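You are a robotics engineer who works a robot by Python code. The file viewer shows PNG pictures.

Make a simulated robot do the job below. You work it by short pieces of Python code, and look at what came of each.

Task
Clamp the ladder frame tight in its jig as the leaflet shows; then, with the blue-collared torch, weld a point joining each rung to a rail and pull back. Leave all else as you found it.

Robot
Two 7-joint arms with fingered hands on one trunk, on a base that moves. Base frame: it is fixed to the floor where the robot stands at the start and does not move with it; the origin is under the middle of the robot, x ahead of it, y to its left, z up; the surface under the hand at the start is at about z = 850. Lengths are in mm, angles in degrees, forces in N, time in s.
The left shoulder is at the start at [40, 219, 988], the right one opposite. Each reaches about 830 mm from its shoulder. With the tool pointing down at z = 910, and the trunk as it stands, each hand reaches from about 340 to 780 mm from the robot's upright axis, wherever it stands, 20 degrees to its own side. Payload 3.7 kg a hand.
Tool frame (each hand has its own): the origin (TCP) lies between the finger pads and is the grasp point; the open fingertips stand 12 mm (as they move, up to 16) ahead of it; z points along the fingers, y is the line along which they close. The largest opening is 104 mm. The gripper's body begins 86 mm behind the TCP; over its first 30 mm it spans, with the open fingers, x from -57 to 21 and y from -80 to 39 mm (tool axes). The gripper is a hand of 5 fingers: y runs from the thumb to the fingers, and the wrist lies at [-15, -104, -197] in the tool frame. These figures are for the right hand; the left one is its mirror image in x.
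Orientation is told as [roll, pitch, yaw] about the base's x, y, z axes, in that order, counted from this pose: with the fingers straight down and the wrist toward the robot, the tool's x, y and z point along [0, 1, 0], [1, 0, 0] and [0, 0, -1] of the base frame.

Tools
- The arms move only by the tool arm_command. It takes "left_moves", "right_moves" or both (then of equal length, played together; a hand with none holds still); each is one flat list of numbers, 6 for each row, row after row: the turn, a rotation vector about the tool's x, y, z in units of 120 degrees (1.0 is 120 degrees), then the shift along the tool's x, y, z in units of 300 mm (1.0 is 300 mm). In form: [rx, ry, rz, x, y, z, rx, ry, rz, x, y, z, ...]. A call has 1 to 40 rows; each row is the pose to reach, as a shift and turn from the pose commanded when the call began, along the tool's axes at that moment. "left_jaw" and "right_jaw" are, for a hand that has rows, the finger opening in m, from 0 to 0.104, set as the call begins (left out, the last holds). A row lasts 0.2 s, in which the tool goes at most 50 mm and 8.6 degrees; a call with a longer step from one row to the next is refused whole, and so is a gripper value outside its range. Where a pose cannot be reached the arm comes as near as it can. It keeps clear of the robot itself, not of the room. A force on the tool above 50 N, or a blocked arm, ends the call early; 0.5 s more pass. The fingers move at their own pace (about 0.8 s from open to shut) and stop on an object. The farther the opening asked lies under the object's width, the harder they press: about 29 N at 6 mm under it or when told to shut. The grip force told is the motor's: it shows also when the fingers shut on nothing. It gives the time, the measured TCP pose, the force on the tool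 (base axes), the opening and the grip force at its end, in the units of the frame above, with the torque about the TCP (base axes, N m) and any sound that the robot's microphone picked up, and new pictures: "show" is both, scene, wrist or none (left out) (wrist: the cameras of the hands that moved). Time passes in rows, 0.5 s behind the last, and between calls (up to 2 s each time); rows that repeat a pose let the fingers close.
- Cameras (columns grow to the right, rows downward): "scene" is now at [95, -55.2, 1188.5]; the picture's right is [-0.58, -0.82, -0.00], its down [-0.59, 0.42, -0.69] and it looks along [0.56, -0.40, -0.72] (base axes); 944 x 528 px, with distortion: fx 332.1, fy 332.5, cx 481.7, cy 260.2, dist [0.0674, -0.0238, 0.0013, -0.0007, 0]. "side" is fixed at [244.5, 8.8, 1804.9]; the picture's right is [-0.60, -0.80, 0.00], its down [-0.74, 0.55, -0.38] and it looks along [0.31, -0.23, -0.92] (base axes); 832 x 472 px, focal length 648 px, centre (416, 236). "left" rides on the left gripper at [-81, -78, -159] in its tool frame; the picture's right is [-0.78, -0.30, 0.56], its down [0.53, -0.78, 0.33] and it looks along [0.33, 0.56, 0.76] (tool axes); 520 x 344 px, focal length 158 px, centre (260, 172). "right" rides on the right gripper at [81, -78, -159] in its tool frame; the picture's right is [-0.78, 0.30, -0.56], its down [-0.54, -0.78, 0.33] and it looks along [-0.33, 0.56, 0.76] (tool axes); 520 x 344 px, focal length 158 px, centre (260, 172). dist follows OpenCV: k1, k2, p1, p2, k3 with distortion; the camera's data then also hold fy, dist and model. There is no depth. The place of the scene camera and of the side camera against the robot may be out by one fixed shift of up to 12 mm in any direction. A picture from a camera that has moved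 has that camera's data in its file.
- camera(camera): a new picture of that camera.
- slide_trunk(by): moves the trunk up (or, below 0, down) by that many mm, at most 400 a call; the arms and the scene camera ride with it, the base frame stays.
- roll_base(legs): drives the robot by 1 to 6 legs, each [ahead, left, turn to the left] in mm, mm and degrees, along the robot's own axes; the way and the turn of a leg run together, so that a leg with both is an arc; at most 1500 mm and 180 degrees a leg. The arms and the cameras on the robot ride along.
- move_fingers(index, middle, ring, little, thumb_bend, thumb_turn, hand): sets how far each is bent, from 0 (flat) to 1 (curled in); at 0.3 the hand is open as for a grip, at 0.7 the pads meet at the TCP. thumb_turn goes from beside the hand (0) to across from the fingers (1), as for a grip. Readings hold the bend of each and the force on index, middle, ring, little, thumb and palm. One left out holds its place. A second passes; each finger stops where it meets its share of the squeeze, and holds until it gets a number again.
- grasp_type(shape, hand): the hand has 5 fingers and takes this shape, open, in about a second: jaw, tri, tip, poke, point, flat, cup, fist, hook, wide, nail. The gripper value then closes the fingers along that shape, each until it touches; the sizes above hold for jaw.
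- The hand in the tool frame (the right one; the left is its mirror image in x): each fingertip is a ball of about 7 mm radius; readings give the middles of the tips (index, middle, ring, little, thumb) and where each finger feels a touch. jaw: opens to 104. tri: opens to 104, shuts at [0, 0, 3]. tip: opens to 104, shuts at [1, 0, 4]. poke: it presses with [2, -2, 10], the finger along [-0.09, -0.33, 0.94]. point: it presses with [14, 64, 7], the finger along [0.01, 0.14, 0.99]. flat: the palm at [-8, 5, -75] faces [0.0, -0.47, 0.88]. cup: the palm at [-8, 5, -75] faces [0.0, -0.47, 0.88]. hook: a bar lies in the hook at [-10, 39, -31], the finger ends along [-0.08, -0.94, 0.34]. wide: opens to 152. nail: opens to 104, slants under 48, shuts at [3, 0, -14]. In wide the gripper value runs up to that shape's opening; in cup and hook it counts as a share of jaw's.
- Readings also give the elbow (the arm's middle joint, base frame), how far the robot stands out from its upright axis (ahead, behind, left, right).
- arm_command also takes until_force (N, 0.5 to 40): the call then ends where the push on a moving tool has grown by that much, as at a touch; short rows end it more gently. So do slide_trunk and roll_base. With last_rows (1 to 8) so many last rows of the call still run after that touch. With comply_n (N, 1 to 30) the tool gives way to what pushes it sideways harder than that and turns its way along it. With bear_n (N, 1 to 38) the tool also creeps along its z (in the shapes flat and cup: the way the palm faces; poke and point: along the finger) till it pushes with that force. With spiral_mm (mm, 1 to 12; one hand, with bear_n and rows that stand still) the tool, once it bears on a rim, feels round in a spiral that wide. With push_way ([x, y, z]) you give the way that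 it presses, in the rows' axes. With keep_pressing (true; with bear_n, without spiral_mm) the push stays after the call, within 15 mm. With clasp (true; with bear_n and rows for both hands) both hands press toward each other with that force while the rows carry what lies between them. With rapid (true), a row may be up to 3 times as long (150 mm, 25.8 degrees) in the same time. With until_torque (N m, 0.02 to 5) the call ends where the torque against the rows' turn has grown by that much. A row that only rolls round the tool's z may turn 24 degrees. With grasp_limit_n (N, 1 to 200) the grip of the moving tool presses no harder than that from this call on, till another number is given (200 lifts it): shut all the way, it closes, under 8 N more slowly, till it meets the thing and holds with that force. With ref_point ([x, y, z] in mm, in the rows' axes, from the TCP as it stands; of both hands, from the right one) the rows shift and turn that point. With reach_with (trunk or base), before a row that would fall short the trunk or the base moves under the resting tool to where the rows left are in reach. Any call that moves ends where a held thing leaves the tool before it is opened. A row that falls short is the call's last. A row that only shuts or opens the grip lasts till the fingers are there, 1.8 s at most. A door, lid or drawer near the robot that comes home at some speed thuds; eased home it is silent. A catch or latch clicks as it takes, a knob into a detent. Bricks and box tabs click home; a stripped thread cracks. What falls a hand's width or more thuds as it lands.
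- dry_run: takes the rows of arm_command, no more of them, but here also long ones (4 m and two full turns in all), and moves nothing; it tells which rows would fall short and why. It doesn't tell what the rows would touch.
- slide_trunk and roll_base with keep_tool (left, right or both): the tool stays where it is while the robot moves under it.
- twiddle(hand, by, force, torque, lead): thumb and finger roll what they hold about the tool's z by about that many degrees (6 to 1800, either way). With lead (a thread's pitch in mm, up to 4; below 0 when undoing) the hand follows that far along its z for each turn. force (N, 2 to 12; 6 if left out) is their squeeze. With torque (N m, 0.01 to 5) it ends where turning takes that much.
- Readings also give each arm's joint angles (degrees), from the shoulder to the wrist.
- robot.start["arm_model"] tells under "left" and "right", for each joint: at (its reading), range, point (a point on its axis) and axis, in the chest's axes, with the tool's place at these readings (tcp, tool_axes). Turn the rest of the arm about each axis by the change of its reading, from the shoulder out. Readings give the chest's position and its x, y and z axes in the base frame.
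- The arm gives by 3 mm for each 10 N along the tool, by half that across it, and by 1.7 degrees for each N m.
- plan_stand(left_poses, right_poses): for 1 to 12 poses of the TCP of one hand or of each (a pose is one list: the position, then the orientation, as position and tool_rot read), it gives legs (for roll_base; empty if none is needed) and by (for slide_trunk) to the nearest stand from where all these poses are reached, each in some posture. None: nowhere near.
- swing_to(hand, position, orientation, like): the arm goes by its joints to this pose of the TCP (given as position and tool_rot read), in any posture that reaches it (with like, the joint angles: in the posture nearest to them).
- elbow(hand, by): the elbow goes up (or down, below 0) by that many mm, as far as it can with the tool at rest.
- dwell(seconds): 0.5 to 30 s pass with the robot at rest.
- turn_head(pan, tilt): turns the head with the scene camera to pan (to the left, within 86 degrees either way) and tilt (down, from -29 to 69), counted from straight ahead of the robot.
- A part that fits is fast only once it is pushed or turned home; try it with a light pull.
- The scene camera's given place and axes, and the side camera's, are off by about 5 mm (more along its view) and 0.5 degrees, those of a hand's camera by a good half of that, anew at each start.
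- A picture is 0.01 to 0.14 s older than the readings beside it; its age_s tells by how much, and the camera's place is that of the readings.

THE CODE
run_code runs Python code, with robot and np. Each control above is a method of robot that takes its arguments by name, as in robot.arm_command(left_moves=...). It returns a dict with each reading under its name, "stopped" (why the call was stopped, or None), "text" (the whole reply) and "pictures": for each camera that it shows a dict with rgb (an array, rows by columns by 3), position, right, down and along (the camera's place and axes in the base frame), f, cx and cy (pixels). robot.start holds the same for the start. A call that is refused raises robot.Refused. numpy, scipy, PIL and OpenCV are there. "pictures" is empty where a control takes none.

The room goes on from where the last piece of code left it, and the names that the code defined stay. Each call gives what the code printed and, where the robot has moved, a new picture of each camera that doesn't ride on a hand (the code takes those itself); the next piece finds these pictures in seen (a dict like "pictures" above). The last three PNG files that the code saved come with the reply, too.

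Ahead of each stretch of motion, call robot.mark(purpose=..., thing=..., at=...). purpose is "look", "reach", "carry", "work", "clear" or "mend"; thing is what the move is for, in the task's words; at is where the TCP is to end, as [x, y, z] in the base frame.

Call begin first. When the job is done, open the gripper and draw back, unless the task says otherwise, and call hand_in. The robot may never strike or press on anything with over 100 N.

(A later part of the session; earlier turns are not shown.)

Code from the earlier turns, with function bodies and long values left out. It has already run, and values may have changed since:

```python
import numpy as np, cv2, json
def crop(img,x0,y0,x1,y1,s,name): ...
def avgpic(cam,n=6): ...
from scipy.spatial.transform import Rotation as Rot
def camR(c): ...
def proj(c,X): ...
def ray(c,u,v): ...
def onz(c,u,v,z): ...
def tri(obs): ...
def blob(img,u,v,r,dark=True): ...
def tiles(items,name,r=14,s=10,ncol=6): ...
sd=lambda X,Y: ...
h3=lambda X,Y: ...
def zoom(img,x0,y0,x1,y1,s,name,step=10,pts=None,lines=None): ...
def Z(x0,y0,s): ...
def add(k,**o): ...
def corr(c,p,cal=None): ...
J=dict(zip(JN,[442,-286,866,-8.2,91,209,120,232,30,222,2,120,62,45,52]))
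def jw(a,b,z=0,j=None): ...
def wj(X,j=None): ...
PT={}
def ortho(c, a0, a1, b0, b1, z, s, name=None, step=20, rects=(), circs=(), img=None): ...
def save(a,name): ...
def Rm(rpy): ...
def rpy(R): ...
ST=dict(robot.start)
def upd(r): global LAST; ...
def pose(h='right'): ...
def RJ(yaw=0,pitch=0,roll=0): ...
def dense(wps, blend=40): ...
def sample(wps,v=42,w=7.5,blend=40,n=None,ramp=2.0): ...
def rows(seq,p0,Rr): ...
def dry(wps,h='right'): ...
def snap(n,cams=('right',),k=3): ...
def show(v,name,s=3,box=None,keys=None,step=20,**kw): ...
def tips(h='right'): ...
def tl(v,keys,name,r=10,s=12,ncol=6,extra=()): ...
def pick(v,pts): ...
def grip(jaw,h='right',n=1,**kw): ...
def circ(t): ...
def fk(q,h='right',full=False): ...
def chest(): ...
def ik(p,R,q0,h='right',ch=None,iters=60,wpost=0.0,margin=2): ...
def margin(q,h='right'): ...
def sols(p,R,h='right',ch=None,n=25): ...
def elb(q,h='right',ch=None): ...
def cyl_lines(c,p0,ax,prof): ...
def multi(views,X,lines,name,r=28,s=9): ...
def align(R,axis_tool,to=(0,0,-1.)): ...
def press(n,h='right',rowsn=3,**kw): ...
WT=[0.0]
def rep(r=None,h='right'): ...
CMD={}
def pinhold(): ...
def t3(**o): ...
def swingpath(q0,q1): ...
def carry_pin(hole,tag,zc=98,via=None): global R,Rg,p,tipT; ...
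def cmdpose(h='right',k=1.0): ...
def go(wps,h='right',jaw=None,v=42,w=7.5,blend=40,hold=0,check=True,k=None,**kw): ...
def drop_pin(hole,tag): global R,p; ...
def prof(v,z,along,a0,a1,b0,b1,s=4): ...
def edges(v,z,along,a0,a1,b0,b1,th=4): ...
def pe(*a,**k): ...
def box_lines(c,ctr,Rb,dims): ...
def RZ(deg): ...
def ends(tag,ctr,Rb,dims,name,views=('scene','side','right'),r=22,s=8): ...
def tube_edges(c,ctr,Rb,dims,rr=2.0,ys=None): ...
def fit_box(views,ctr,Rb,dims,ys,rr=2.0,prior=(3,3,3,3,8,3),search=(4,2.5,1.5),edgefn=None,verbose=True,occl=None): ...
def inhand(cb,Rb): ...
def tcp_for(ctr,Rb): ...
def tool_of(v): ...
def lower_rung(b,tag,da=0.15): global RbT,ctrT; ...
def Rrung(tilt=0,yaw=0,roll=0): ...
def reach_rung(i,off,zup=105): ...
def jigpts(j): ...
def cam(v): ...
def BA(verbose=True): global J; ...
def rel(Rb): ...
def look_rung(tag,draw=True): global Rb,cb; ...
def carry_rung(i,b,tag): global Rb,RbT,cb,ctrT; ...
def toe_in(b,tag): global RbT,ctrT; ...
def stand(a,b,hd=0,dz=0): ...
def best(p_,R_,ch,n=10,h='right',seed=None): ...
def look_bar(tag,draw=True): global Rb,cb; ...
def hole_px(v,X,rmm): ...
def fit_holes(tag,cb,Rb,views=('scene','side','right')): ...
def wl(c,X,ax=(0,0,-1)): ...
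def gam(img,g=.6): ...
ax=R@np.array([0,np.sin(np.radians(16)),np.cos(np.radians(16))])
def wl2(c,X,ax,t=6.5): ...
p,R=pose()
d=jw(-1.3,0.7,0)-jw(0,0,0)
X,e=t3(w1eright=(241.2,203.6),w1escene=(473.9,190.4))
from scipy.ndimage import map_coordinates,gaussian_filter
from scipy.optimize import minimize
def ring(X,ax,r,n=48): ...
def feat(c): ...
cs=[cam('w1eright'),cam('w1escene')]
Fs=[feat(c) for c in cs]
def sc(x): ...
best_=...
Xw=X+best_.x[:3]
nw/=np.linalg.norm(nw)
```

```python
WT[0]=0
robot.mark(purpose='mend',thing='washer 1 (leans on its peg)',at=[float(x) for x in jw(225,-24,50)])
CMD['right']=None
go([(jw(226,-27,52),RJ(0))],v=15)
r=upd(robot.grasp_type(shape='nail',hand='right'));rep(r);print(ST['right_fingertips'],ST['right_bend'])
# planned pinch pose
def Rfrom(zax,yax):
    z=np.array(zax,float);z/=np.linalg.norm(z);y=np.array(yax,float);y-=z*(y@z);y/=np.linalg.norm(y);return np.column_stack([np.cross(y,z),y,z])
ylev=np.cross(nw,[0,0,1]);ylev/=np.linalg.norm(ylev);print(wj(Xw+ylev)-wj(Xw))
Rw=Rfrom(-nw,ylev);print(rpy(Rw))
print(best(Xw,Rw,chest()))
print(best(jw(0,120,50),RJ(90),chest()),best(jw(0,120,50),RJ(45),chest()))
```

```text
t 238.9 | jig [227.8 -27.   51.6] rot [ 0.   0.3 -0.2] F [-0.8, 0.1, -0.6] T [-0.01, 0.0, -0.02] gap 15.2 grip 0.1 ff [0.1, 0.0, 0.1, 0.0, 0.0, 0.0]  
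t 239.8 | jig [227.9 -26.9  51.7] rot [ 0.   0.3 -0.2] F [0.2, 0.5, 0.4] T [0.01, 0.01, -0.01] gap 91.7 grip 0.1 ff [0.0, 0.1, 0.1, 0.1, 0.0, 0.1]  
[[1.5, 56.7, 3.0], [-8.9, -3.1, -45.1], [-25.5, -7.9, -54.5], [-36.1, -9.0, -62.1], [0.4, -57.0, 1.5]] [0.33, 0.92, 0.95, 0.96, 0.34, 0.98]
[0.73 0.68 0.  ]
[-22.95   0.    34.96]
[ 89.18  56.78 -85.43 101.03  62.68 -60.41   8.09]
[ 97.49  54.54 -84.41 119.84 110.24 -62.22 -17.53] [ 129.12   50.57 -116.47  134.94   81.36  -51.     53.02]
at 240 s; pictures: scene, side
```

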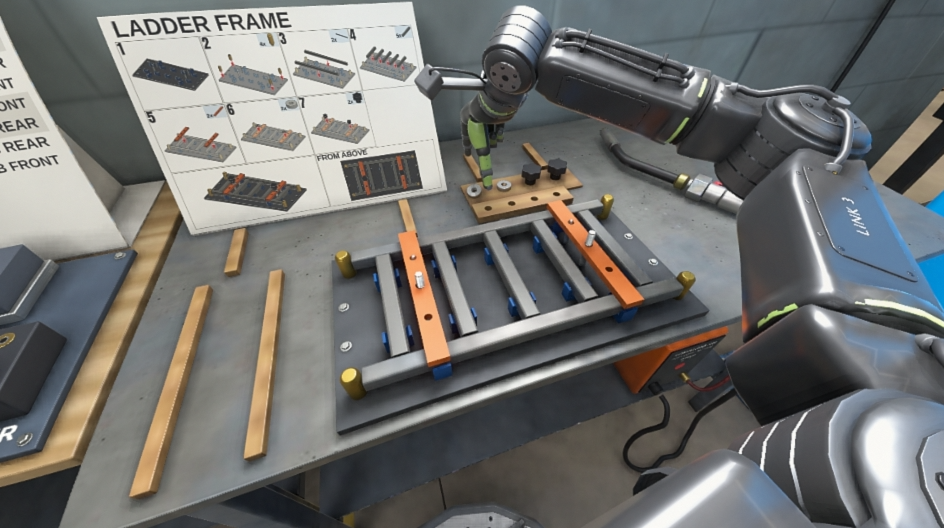

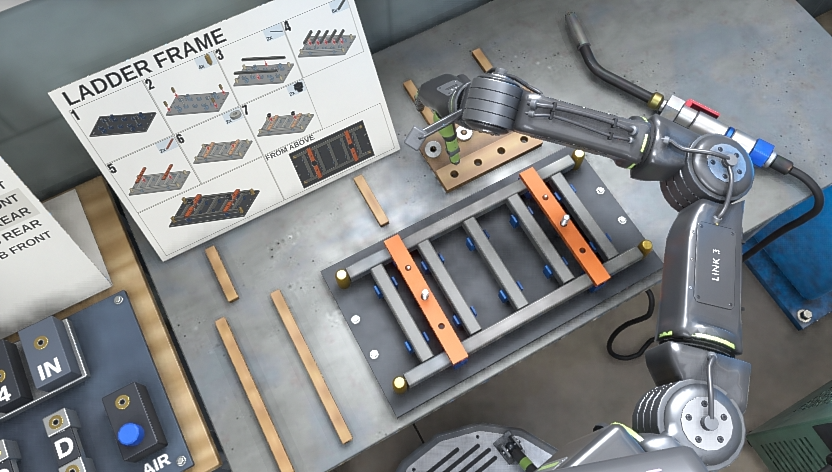

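```python
snap('n0',('scene','side'))
BR,e=t3(n0scene=(446.8,191),n0side=(399.8,149.3));BL,e2=t3(n0scene=(191.5,234.5),n0side=(163.5,261));TL,e3=t3(n0scene=(97.5,17.5),n0side=(48,93))
print(wj(BR),wj(BL),wj(TL),e,e2,e3)
LF=(BR,BL,TL)
def leafdist(P):
    u=BL-BR;v=TL-BL;S=np.array([BR+u*s+v*t for s in np.linspace(0,1,90) for t in np.linspace(0,1,60)])
    return min(np.linalg.norm(S-p,axis=1).min() for p in P)
cw=Xw-3.2*nw
handpts=np.array([[x,y,z] for x in(-40,14) for y,z in((38,-5),(50,-40),(52,-80),(39,-115))]+[[-15,-104,-197],[81,-78,-159]])
for dz in(0,25): print(leafdist(handpts@Rw.T+cw+dz*nw))
```

```text
[260.34  23.24  -9.16] [261.37 442.18  -5.59] [411.81 441.55 253.67] [array([ 0.1, -0. ]), array([-0.1,  0. ])] [array([ 0.2, -0.1]), array([-0.1,  0.2])] [array([ 0.1, -0. ]), array([-0.,  0.])]
23.203446953287987
38.5835710150103
at 242 s; pictures: none, as the robot has not moved
```

```python
robot.mark(purpose='reach',thing='washer 1',at=[float(x) for x in cw])
go([(cw+16*nw-Rw@np.array([2.,0,0]),Rw)],jaw=39,v=12,w=6.5,k=.5)
print(ST['right_fingertips'],ST['right_bend'])
snap('n1',('right','scene','side'))
T=tips()
def balls(c,T,r=7):
    L=[]
    for t in T:
        d=t-c['position'];L.append(proj(c,ring(t,d,r,24)))
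    return L
multi(['n1right','n1scene','n1side'],cw+10*nw,lambda c:wl2(c,Xw,-nw)+balls(c,T[[0,4]]),'a.png',r=32,s=9)
```

```text
t 244.4 | jig [221.3 -21.9  20.4] rot [-22.8  -0.3  43.1] F [-0.7, 0.0, -0.2] T [0.05, -0.01, -0.01] gap 39.5 grip 0.1 ff [0.1, 0.0, 0.0, 0.0, 0.0, 0.0]  
[[2.7, 26.9, -12.6], [-9.0, -4.1, -47.2], [-25.5, -7.9, -54.5], [-35.8, -8.6, -60.9], [0.7, -28.1, -14.9]] [0.65, 0.93, 0.95, 0.96, 0.43, 1.0]
at 244 s; pictures: scene, side, a.png
```

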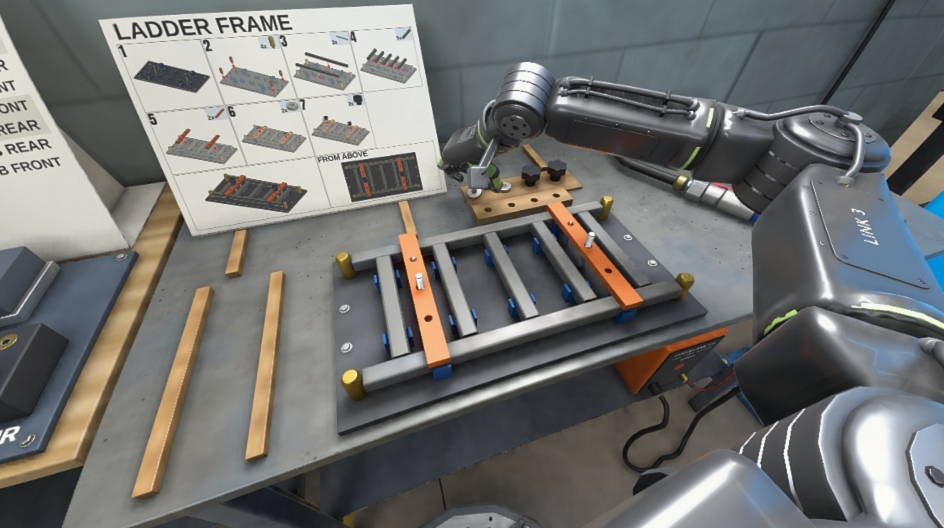

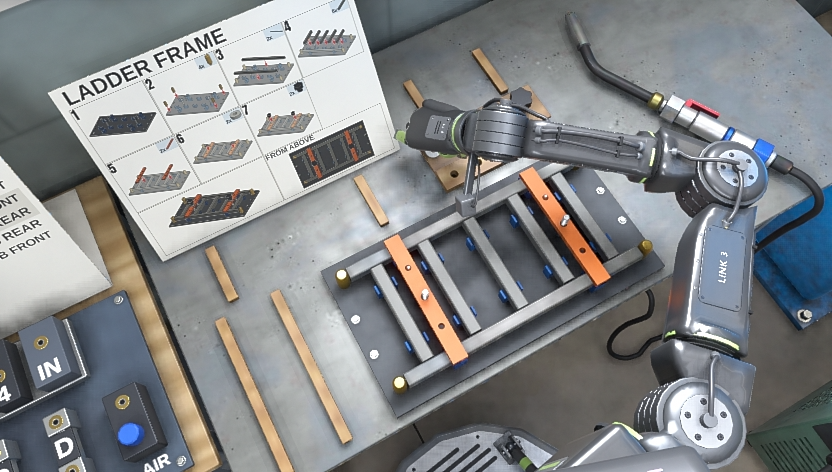

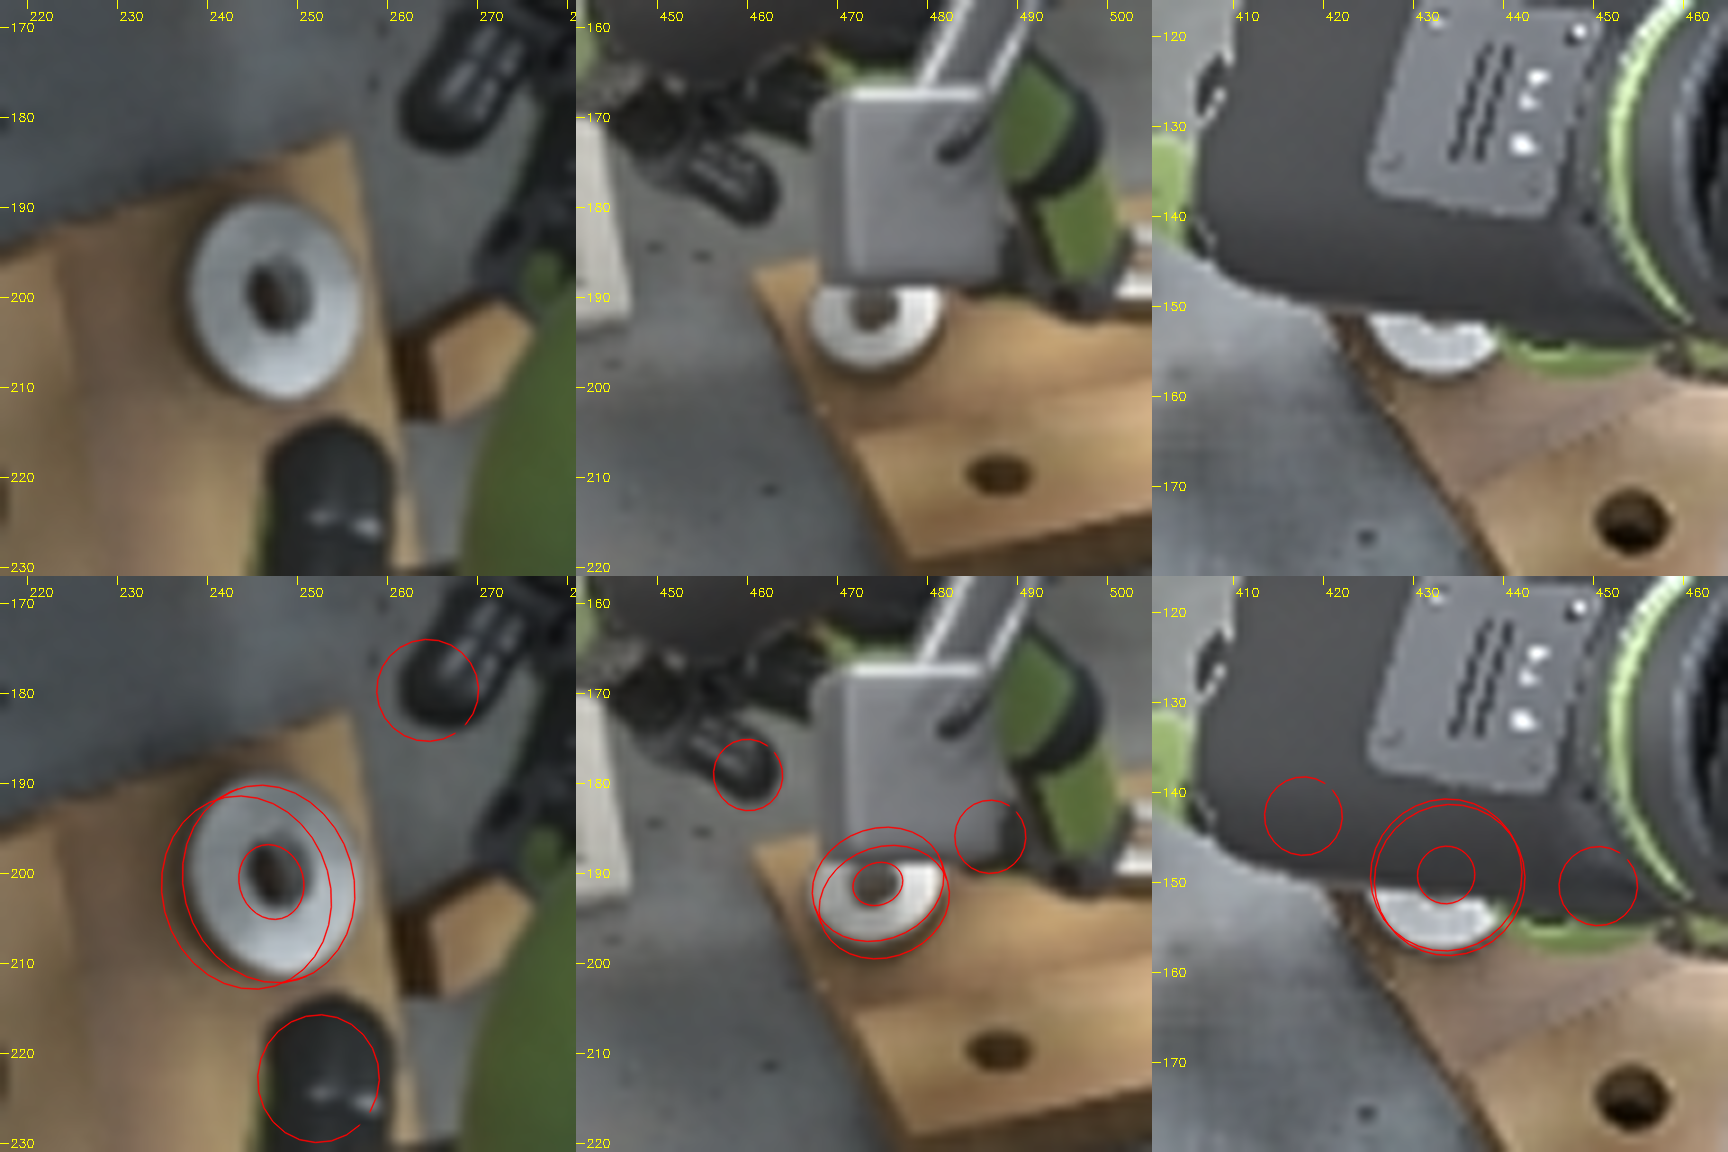

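```python
mid=np.array([2.0,-0.3,-13.7])
p,R=pose()
Xh=onz(cam('n1right'),247.7,200.3,Xw[2]);print('hand cam says',wj(Xh),'vs',wj(Xw))
Xt=(Xh+Xw)/2;cw=Xt-3.2*nw
tgt=cw-1.2*nw-Rw@mid
print(wj(tgt),leafdist(np.array([[x,66,z] for x in(-5,14,22) for z in(-30,-45,-60,-80)])@Rw.T+tgt))
show('n1right','b.png',s=3,keys=[],step=50)
```

```text
hand cam says [225.87 -21.42   7.13] vs [224.7  -21.94   7.13]
[231.6  -27.96  -8.76] 3.503193133069462
at 244 s; pictures: b.png
```

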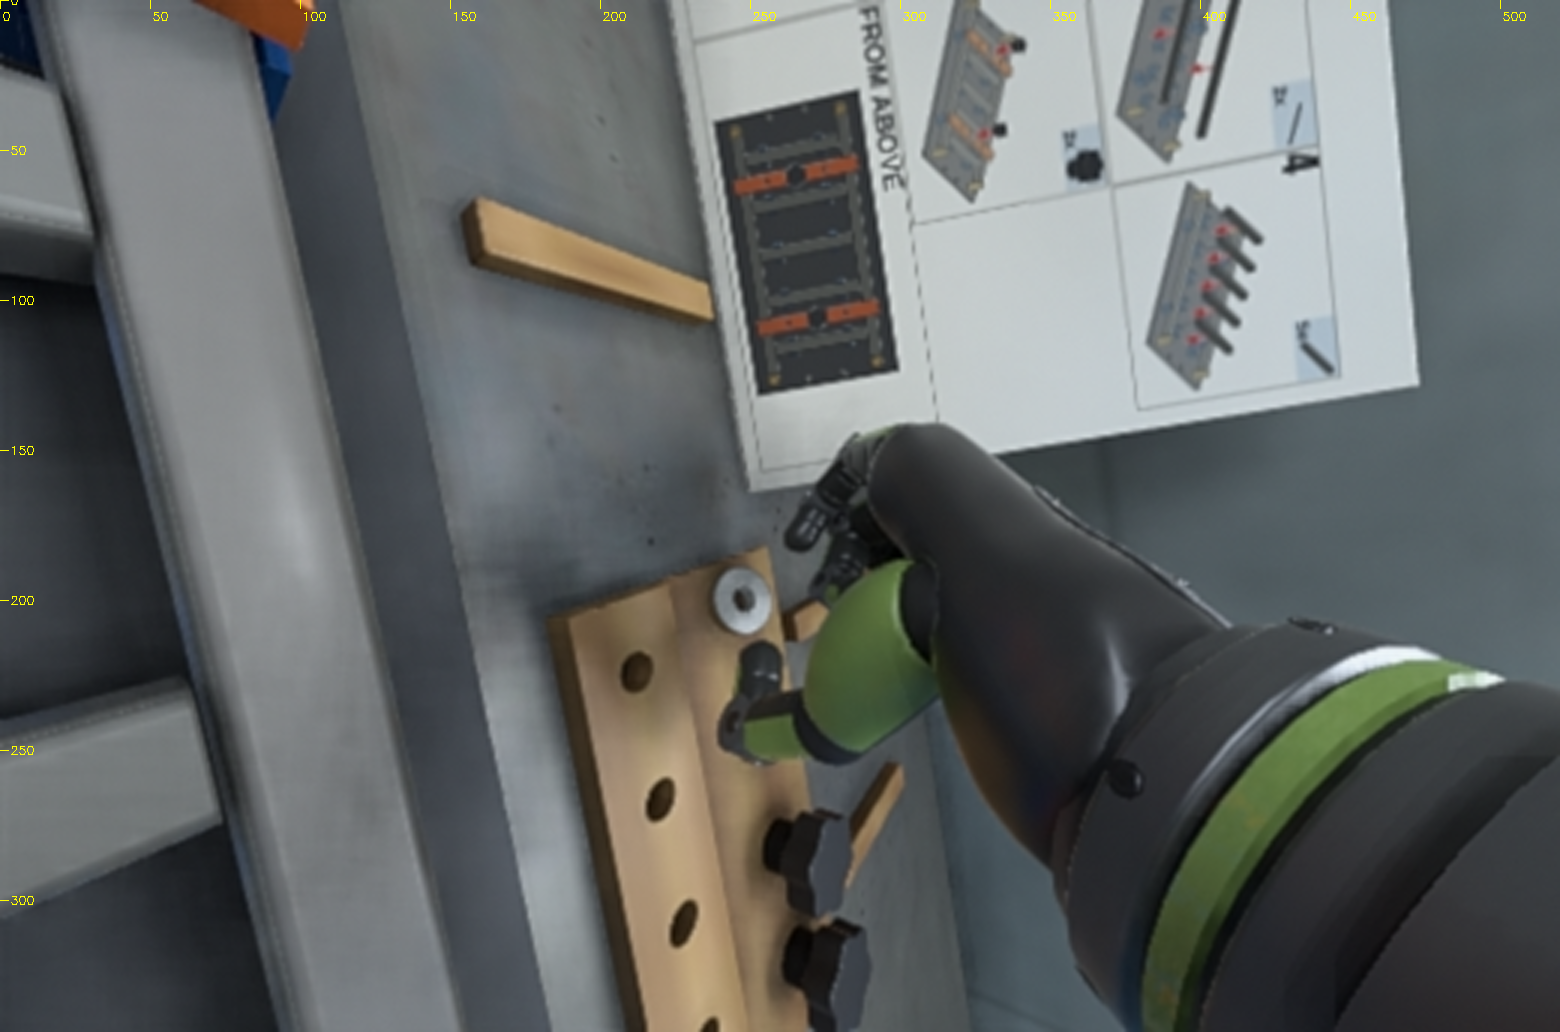

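```python
p,R=pose()
G=[p+R@np.array([x,y,z]) for x in(8,) for y in(40,50,60,70) for z in(-20,-30,-40,-50,-60,-70,-80)]
A=[]
for v,box in(('n1scene',(425,115,505,195)),('n1side',(380,95,460,175)),('n1right',(240,120,320,200))):
    c=cam(v);L=[proj(c,[p+R@np.array([8,y,z]) for z in(-20,-80)]) for y in(40,50,60,70)]+[proj(c,[p+R@np.array([8,y,z]) for y in(40,70)]) for z in(-20,-40,-60,-80)]
    A.append(zoom(gam(c['rgb'],.7),*box,8,None,lines=L))
save(np.hstack(A),'a.png')
```

```text
at 244 s; pictures: a.png
```

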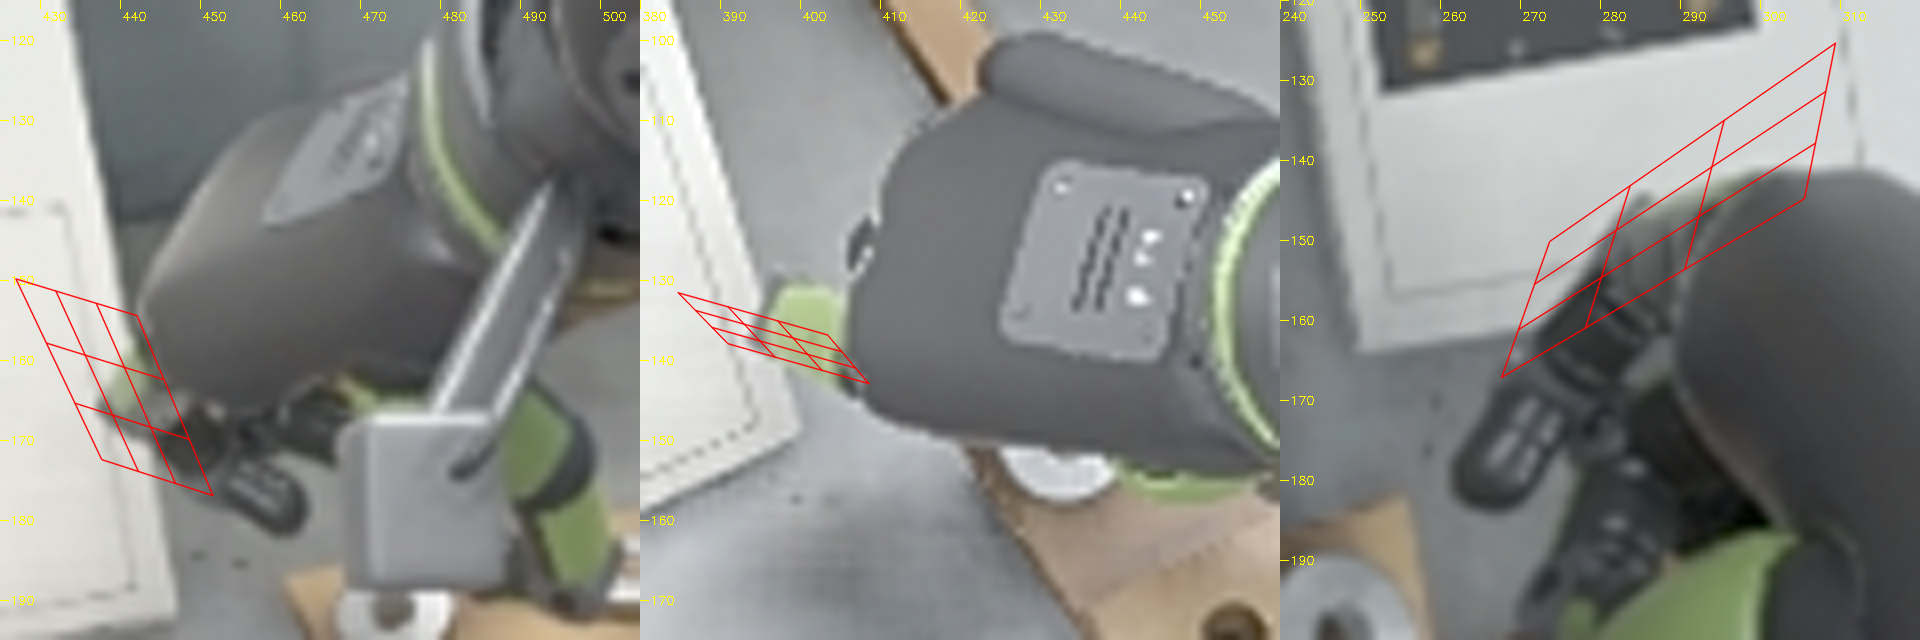

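```python
K=np.array([[0,66,-43],[8,66,-43],[15,60,-43],[8,62,-34],[8,52,-24],[8,62,-55]])
for q in K: 
    P=Rw@q+tgt;print(q,wj(P).round(1),round(leafdist([P]),1))
```

```text
[  0  66 -43] [268.2  29.4  30.8] 13.5
[  8  66 -43] [263.2  34.8  27.7] 16.3
[ 15  60 -43] [254.4  35.4  25. ] 22.3
[  8  62 -34] [262.7  29.5  19.4] 12.4
[  8  52 -24] [258.1  19.8  10.2] 12.2
[  8  62 -55] [257.1  35.5  38.8] 26.9
at 244 s; pictures: none, as the robot has not moved
```

```python
go([(tgt,Rw)],jaw=36,v=6,until_force=2.5,k=.7)
print(ST['right_fingertips'],ST.get('right_touch'))
snap('n2',('right','scene'))
T=tips();print(wj(T[0]),wj(T[4]),wj(cw))
multi(['n2right','n2scene'],cw,lambda c:wl2(c,Xw,-nw)+balls(c,T[[0,4]]),'a.png',r=32,s=9)
```

```text
t 246.5 | jig [231.4 -28.   -9.6] rot [-23.    0.2  43.2] F [0.3, -0.3, 0.3] T [-0.04, 0.0, 0.01] gap 36.2 grip 0.1 ff [0.0, 0.0, 0.0, 0.0, 0.3, 0.0]  
[[2.2, 25.1, -13.6], [-9.0, -4.1, -47.2], [-25.5, -7.9, -54.5], [-36.5, -7.9, -62.0], [0.4, -26.1, -13.9]] [[6.8, 9.3, 5.2], [-7.4, 7.8, 5.5], None, None, [1.5, -15.2, 10.7]]
[244.66  -5.46   1.96] [208.41 -41.64   3.12] [226.14 -22.59   4.18]
at 246 s; pictures: scene, side, a.png
```

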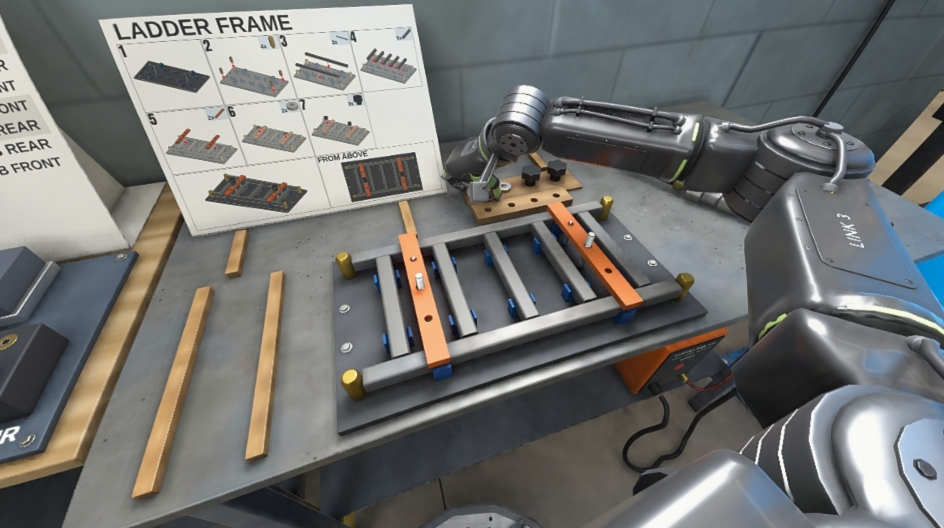

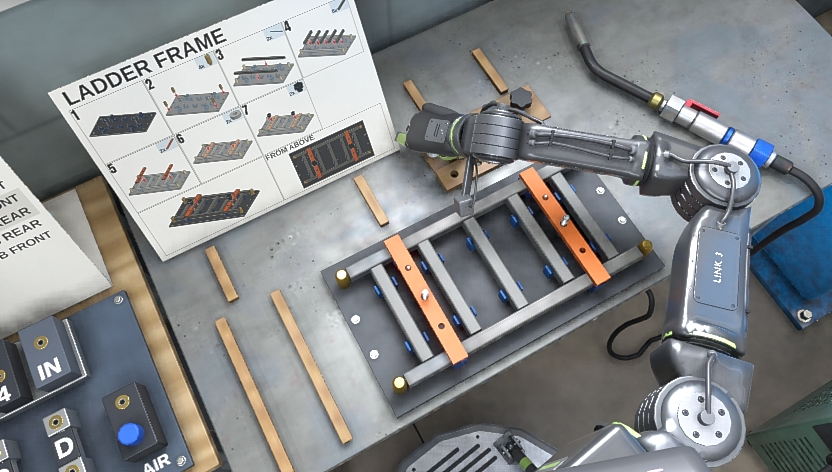

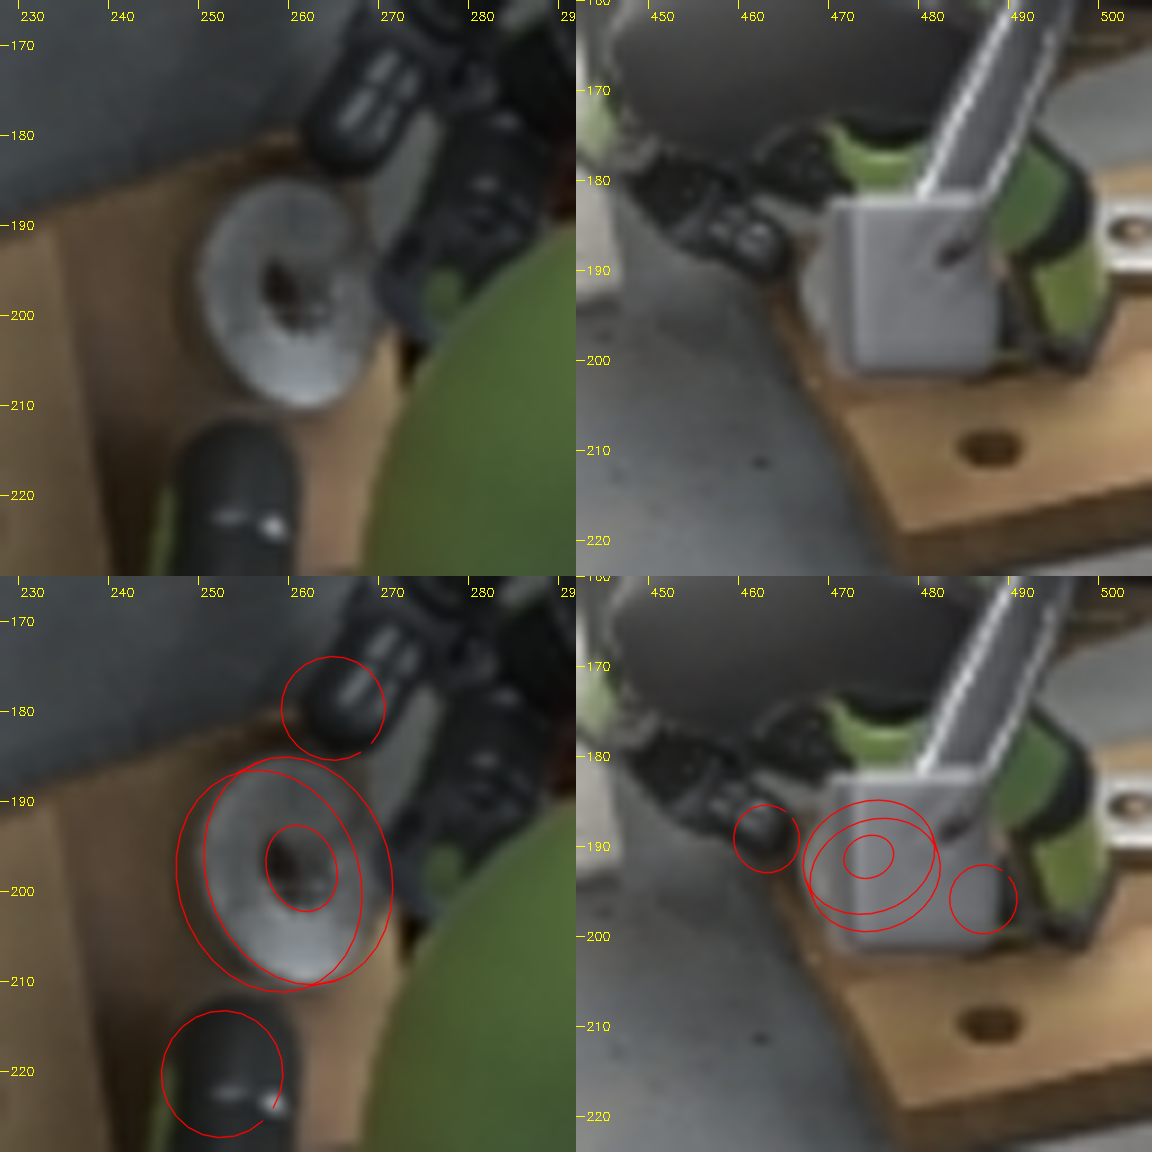

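```python
grip(0,n=1,grasp_limit_n=7)
print(ST.get('right_touch'))
snap('n3',('right','scene'))
T=tips()
multi(['n3right','n3scene'],cw,lambda c:wl2(c,Xw,-nw)+balls(c,T[[0,4]]),'a.png',r=32,s=9)
```

```text
t 247.6 | jig [231.5 -27.9  -9.6] rot [-23.    0.2  43.2] F [-0.7, 0.1, 0.6] T [0.0, -0.02, 0.0] gap 23.7 grip 6.5 ff [3.7, 0.0, 0.0, 0.0, 3.6, 0.0]  
     {'right_mean force': [0.1, 0.23, 0.13], 'right_touch': [[1.8, 13.3, -13.8], None, None, None, [3.5, -14.4, -15.5]]}
   tips [[2.4, 18.3, -14.0], [-8.9, -4.5, -49.3], [-25.4, -7.2, -56.8], [-36.4, -8.4, -64.1], [1.9, -20.1, -15.9]]
[[1.8, 13.3, -13.8], None, None, None, [3.5, -14.4, -15.5]]
at 248 s; pictures: scene, side, a.png
```

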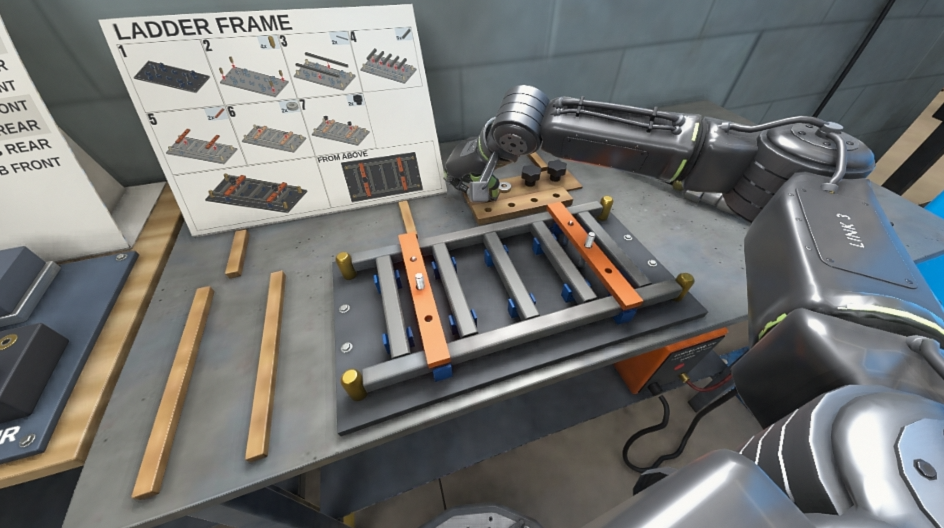

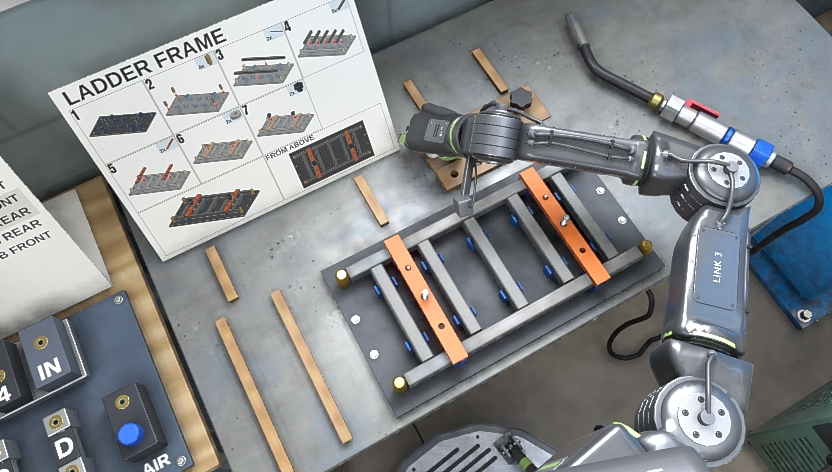

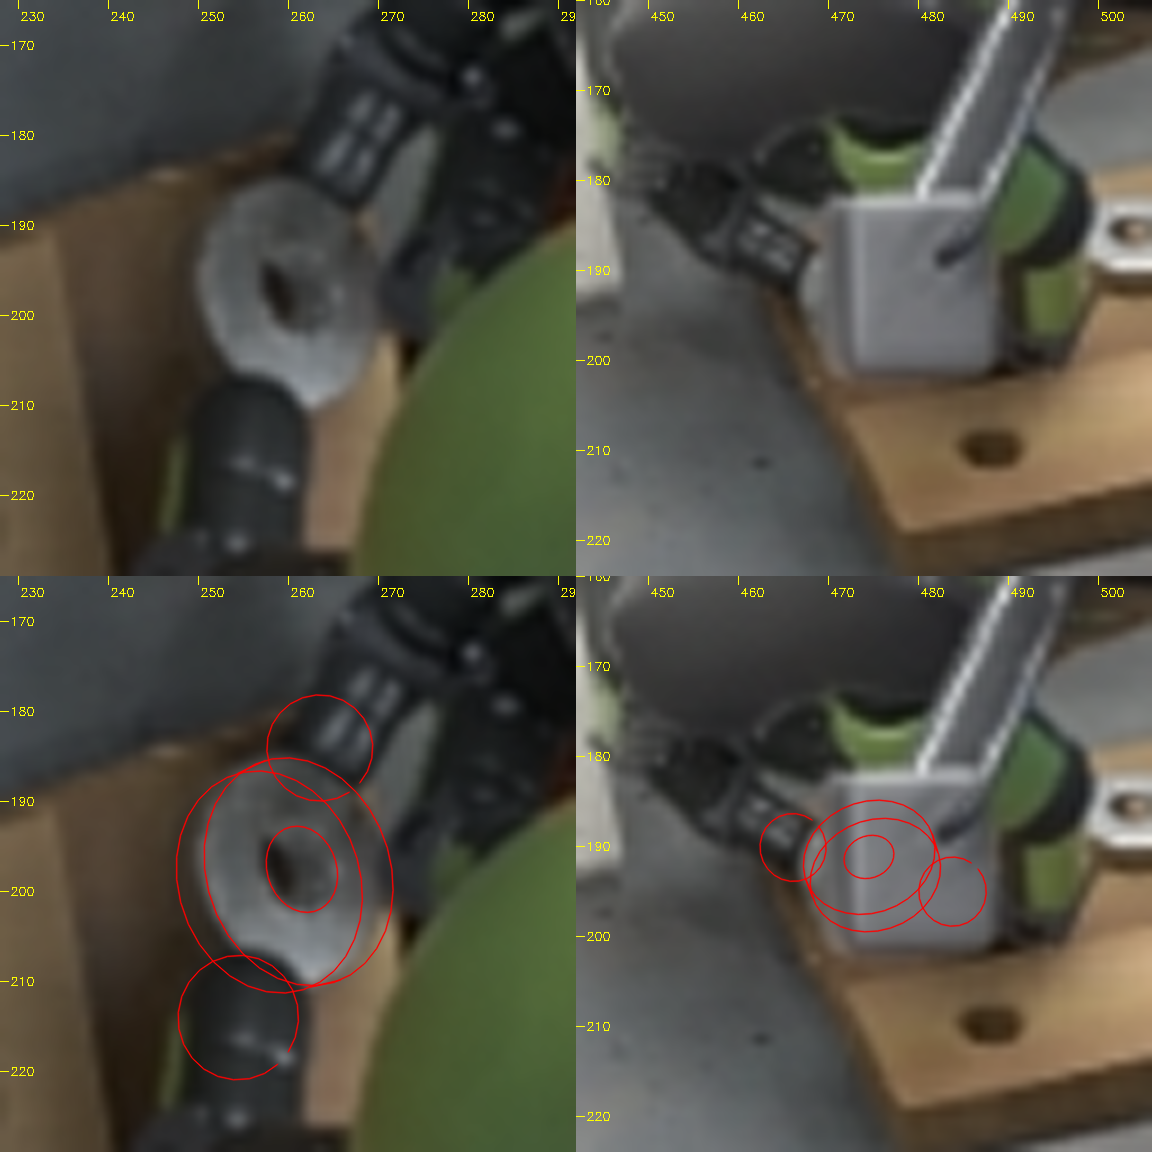

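```python
robot.mark(purpose='carry',thing='washer 1',at=[float(x) for x in jw(0,120,31)])
WT[0]=.25
p,R=cmdpose(k=.3)
go([(p+22*nw,R)],v=8,k=.3)
print(ST.get('right_touch'),ST['right_fingertips'])
snap('n4',('right','scene'))
p,R=pose()
Xn=p+R@np.array([2.0,-.5,-18.2])
multi(['n4right','n4scene'],Xn,lambda c:wl2(c,Xn,R[:,2]),'a.png',r=32,s=9)
```

```text
t 249.0 | jig [226.6 -20.9  11.5] rot [-23.    0.2  43.2] F [0.6, 0.0, -0.2] T [-0.01, 0.03, 0.0] gap 21.0 grip 7.3 ff [6.4, 0.0, 0.0, 0.0, 6.5, 0.0]  
     {'right_touch': [[2.2, 12.6, -13.4], None, None, None, [3.7, -12.9, -14.8]]}
[[2.2, 12.6, -13.4], None, None, None, [3.7, -12.9, -14.8]] [[2.4, 18.3, -14.0], [-9.0, -2.1, -58.0], [-24.9, -4.2, -66.5], [-36.7, -5.7, -70.4], [3.4, -19.1, -15.0]]
at 249 s; pictures: scene, side, a.png
```

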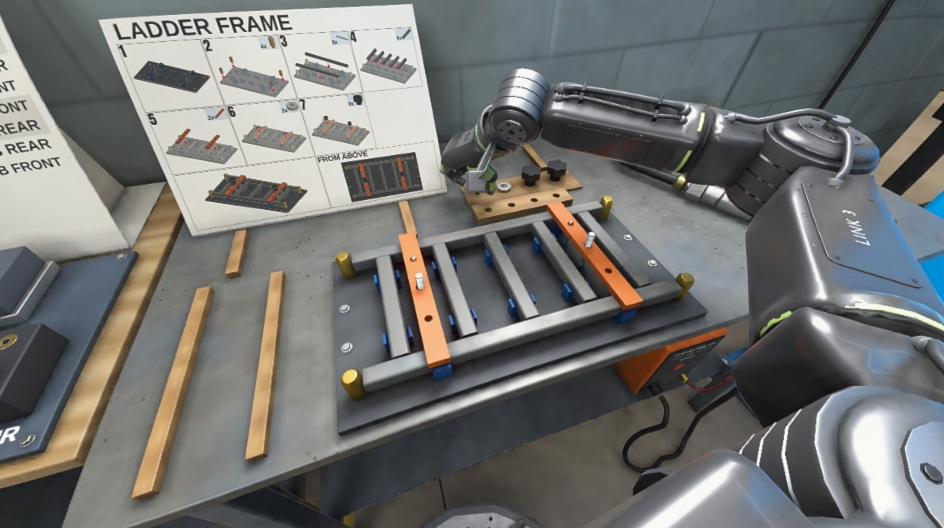

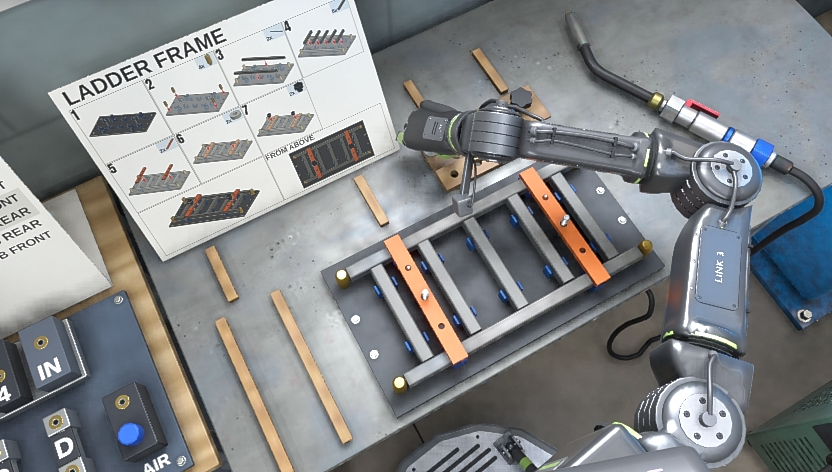

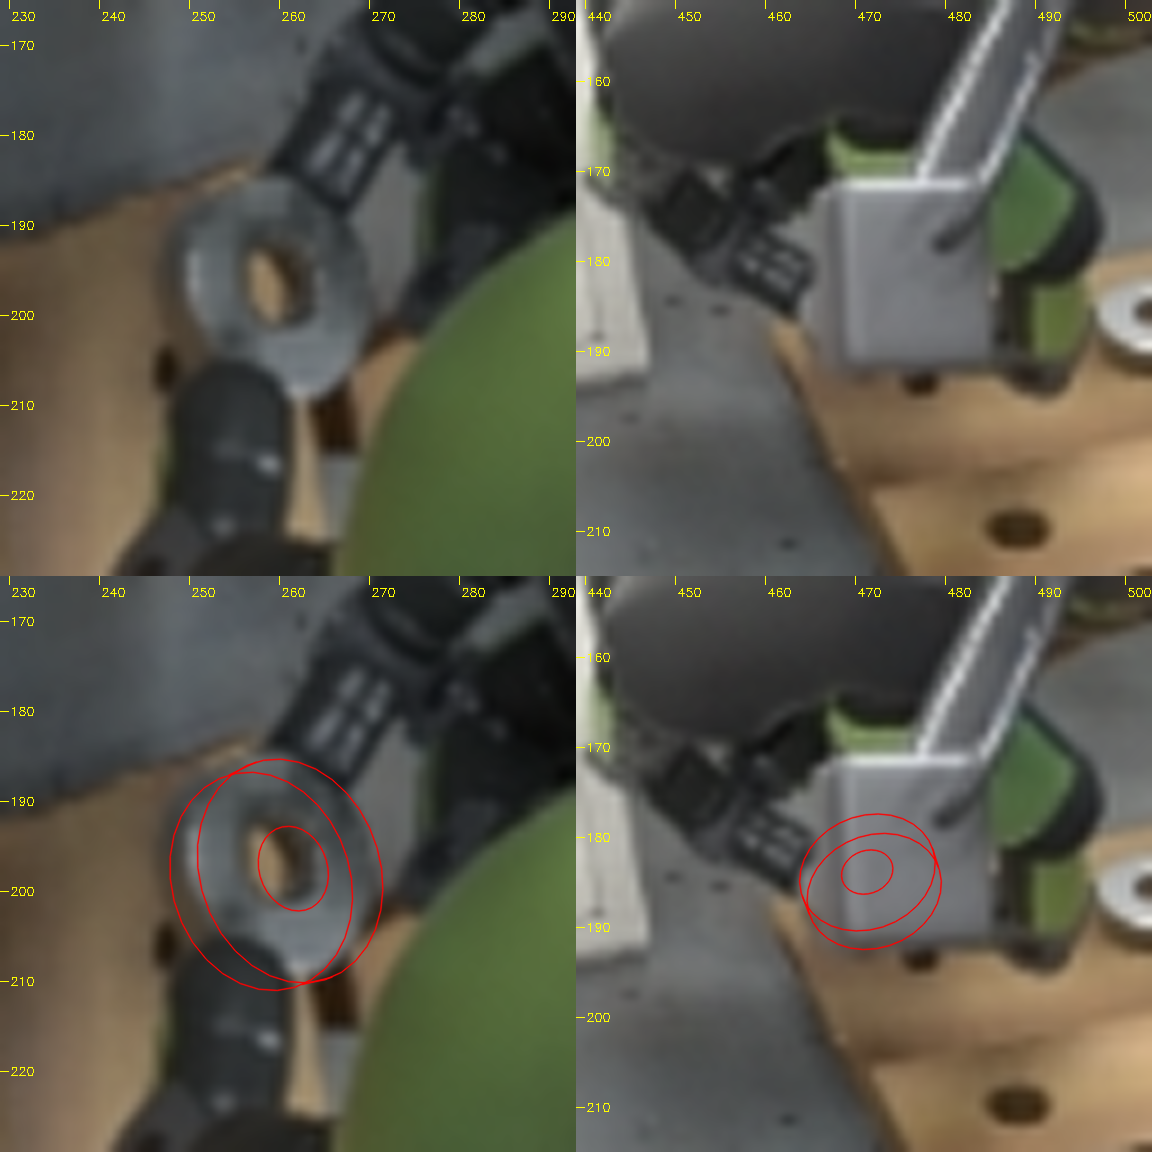

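```python
wT=np.array([3.0,-0.1,-14.2])   # washer mid-centre in the tool
R9=RJ(88)
Rm1=(Rot.from_matrix(R)*Rot.from_rotvec(Rot.from_matrix(R.T@R9).as_rotvec()*.3)).as_matrix()
hov=jw(0,120,73.5)-R9@wT
go([(jw(195,-12,72),Rm1,45),(hov+[0,0,14],R9,14),(hov,R9)],v=30,w=6,k=.3)
print(ST.get('right_touch'),ST['right_fingertips'])
snap('n5',('right','scene','side'))
p,R=pose()
Xn=p+R@(wT-[0,0,3.2])
def stud(c,b): return cyl_lines(c,jw(0,b,64.3),(0,0,-1),[(0,4.8),(22,4.8)])
multi(['n5right','n5scene','n5side'],Xn,lambda c:wl2(c,Xn,R[:,2])+stud(c,120),'a.png',r=26,s=11)
```

```text
t 252.0 | jig [  2.  120.8  57.8] rot [-0.2  0.1 88.4] F [0.4, 0.2, -0.6] T [0.03, -0.04, -0.01] gap 21.0 grip 7.2 ff [7.0, 0.0, 0.0, 0.0, 7.0, 0.0]  
     {'right_touch': [[2.2, 12.4, -13.7], None, None, None, [2.2, -12.6, -14.7]]}
[[2.2, 12.4, -13.7], None, None, None, [2.2, -12.6, -14.7]] [[1.7, 17.5, -13.8], [-9.0, -2.1, -58.0], [-24.9, -4.2, -66.5], [-36.7, -5.7, -70.4], [2.2, -19.0, -15.4]]
at 252 s; pictures: scene, side, a.png
```

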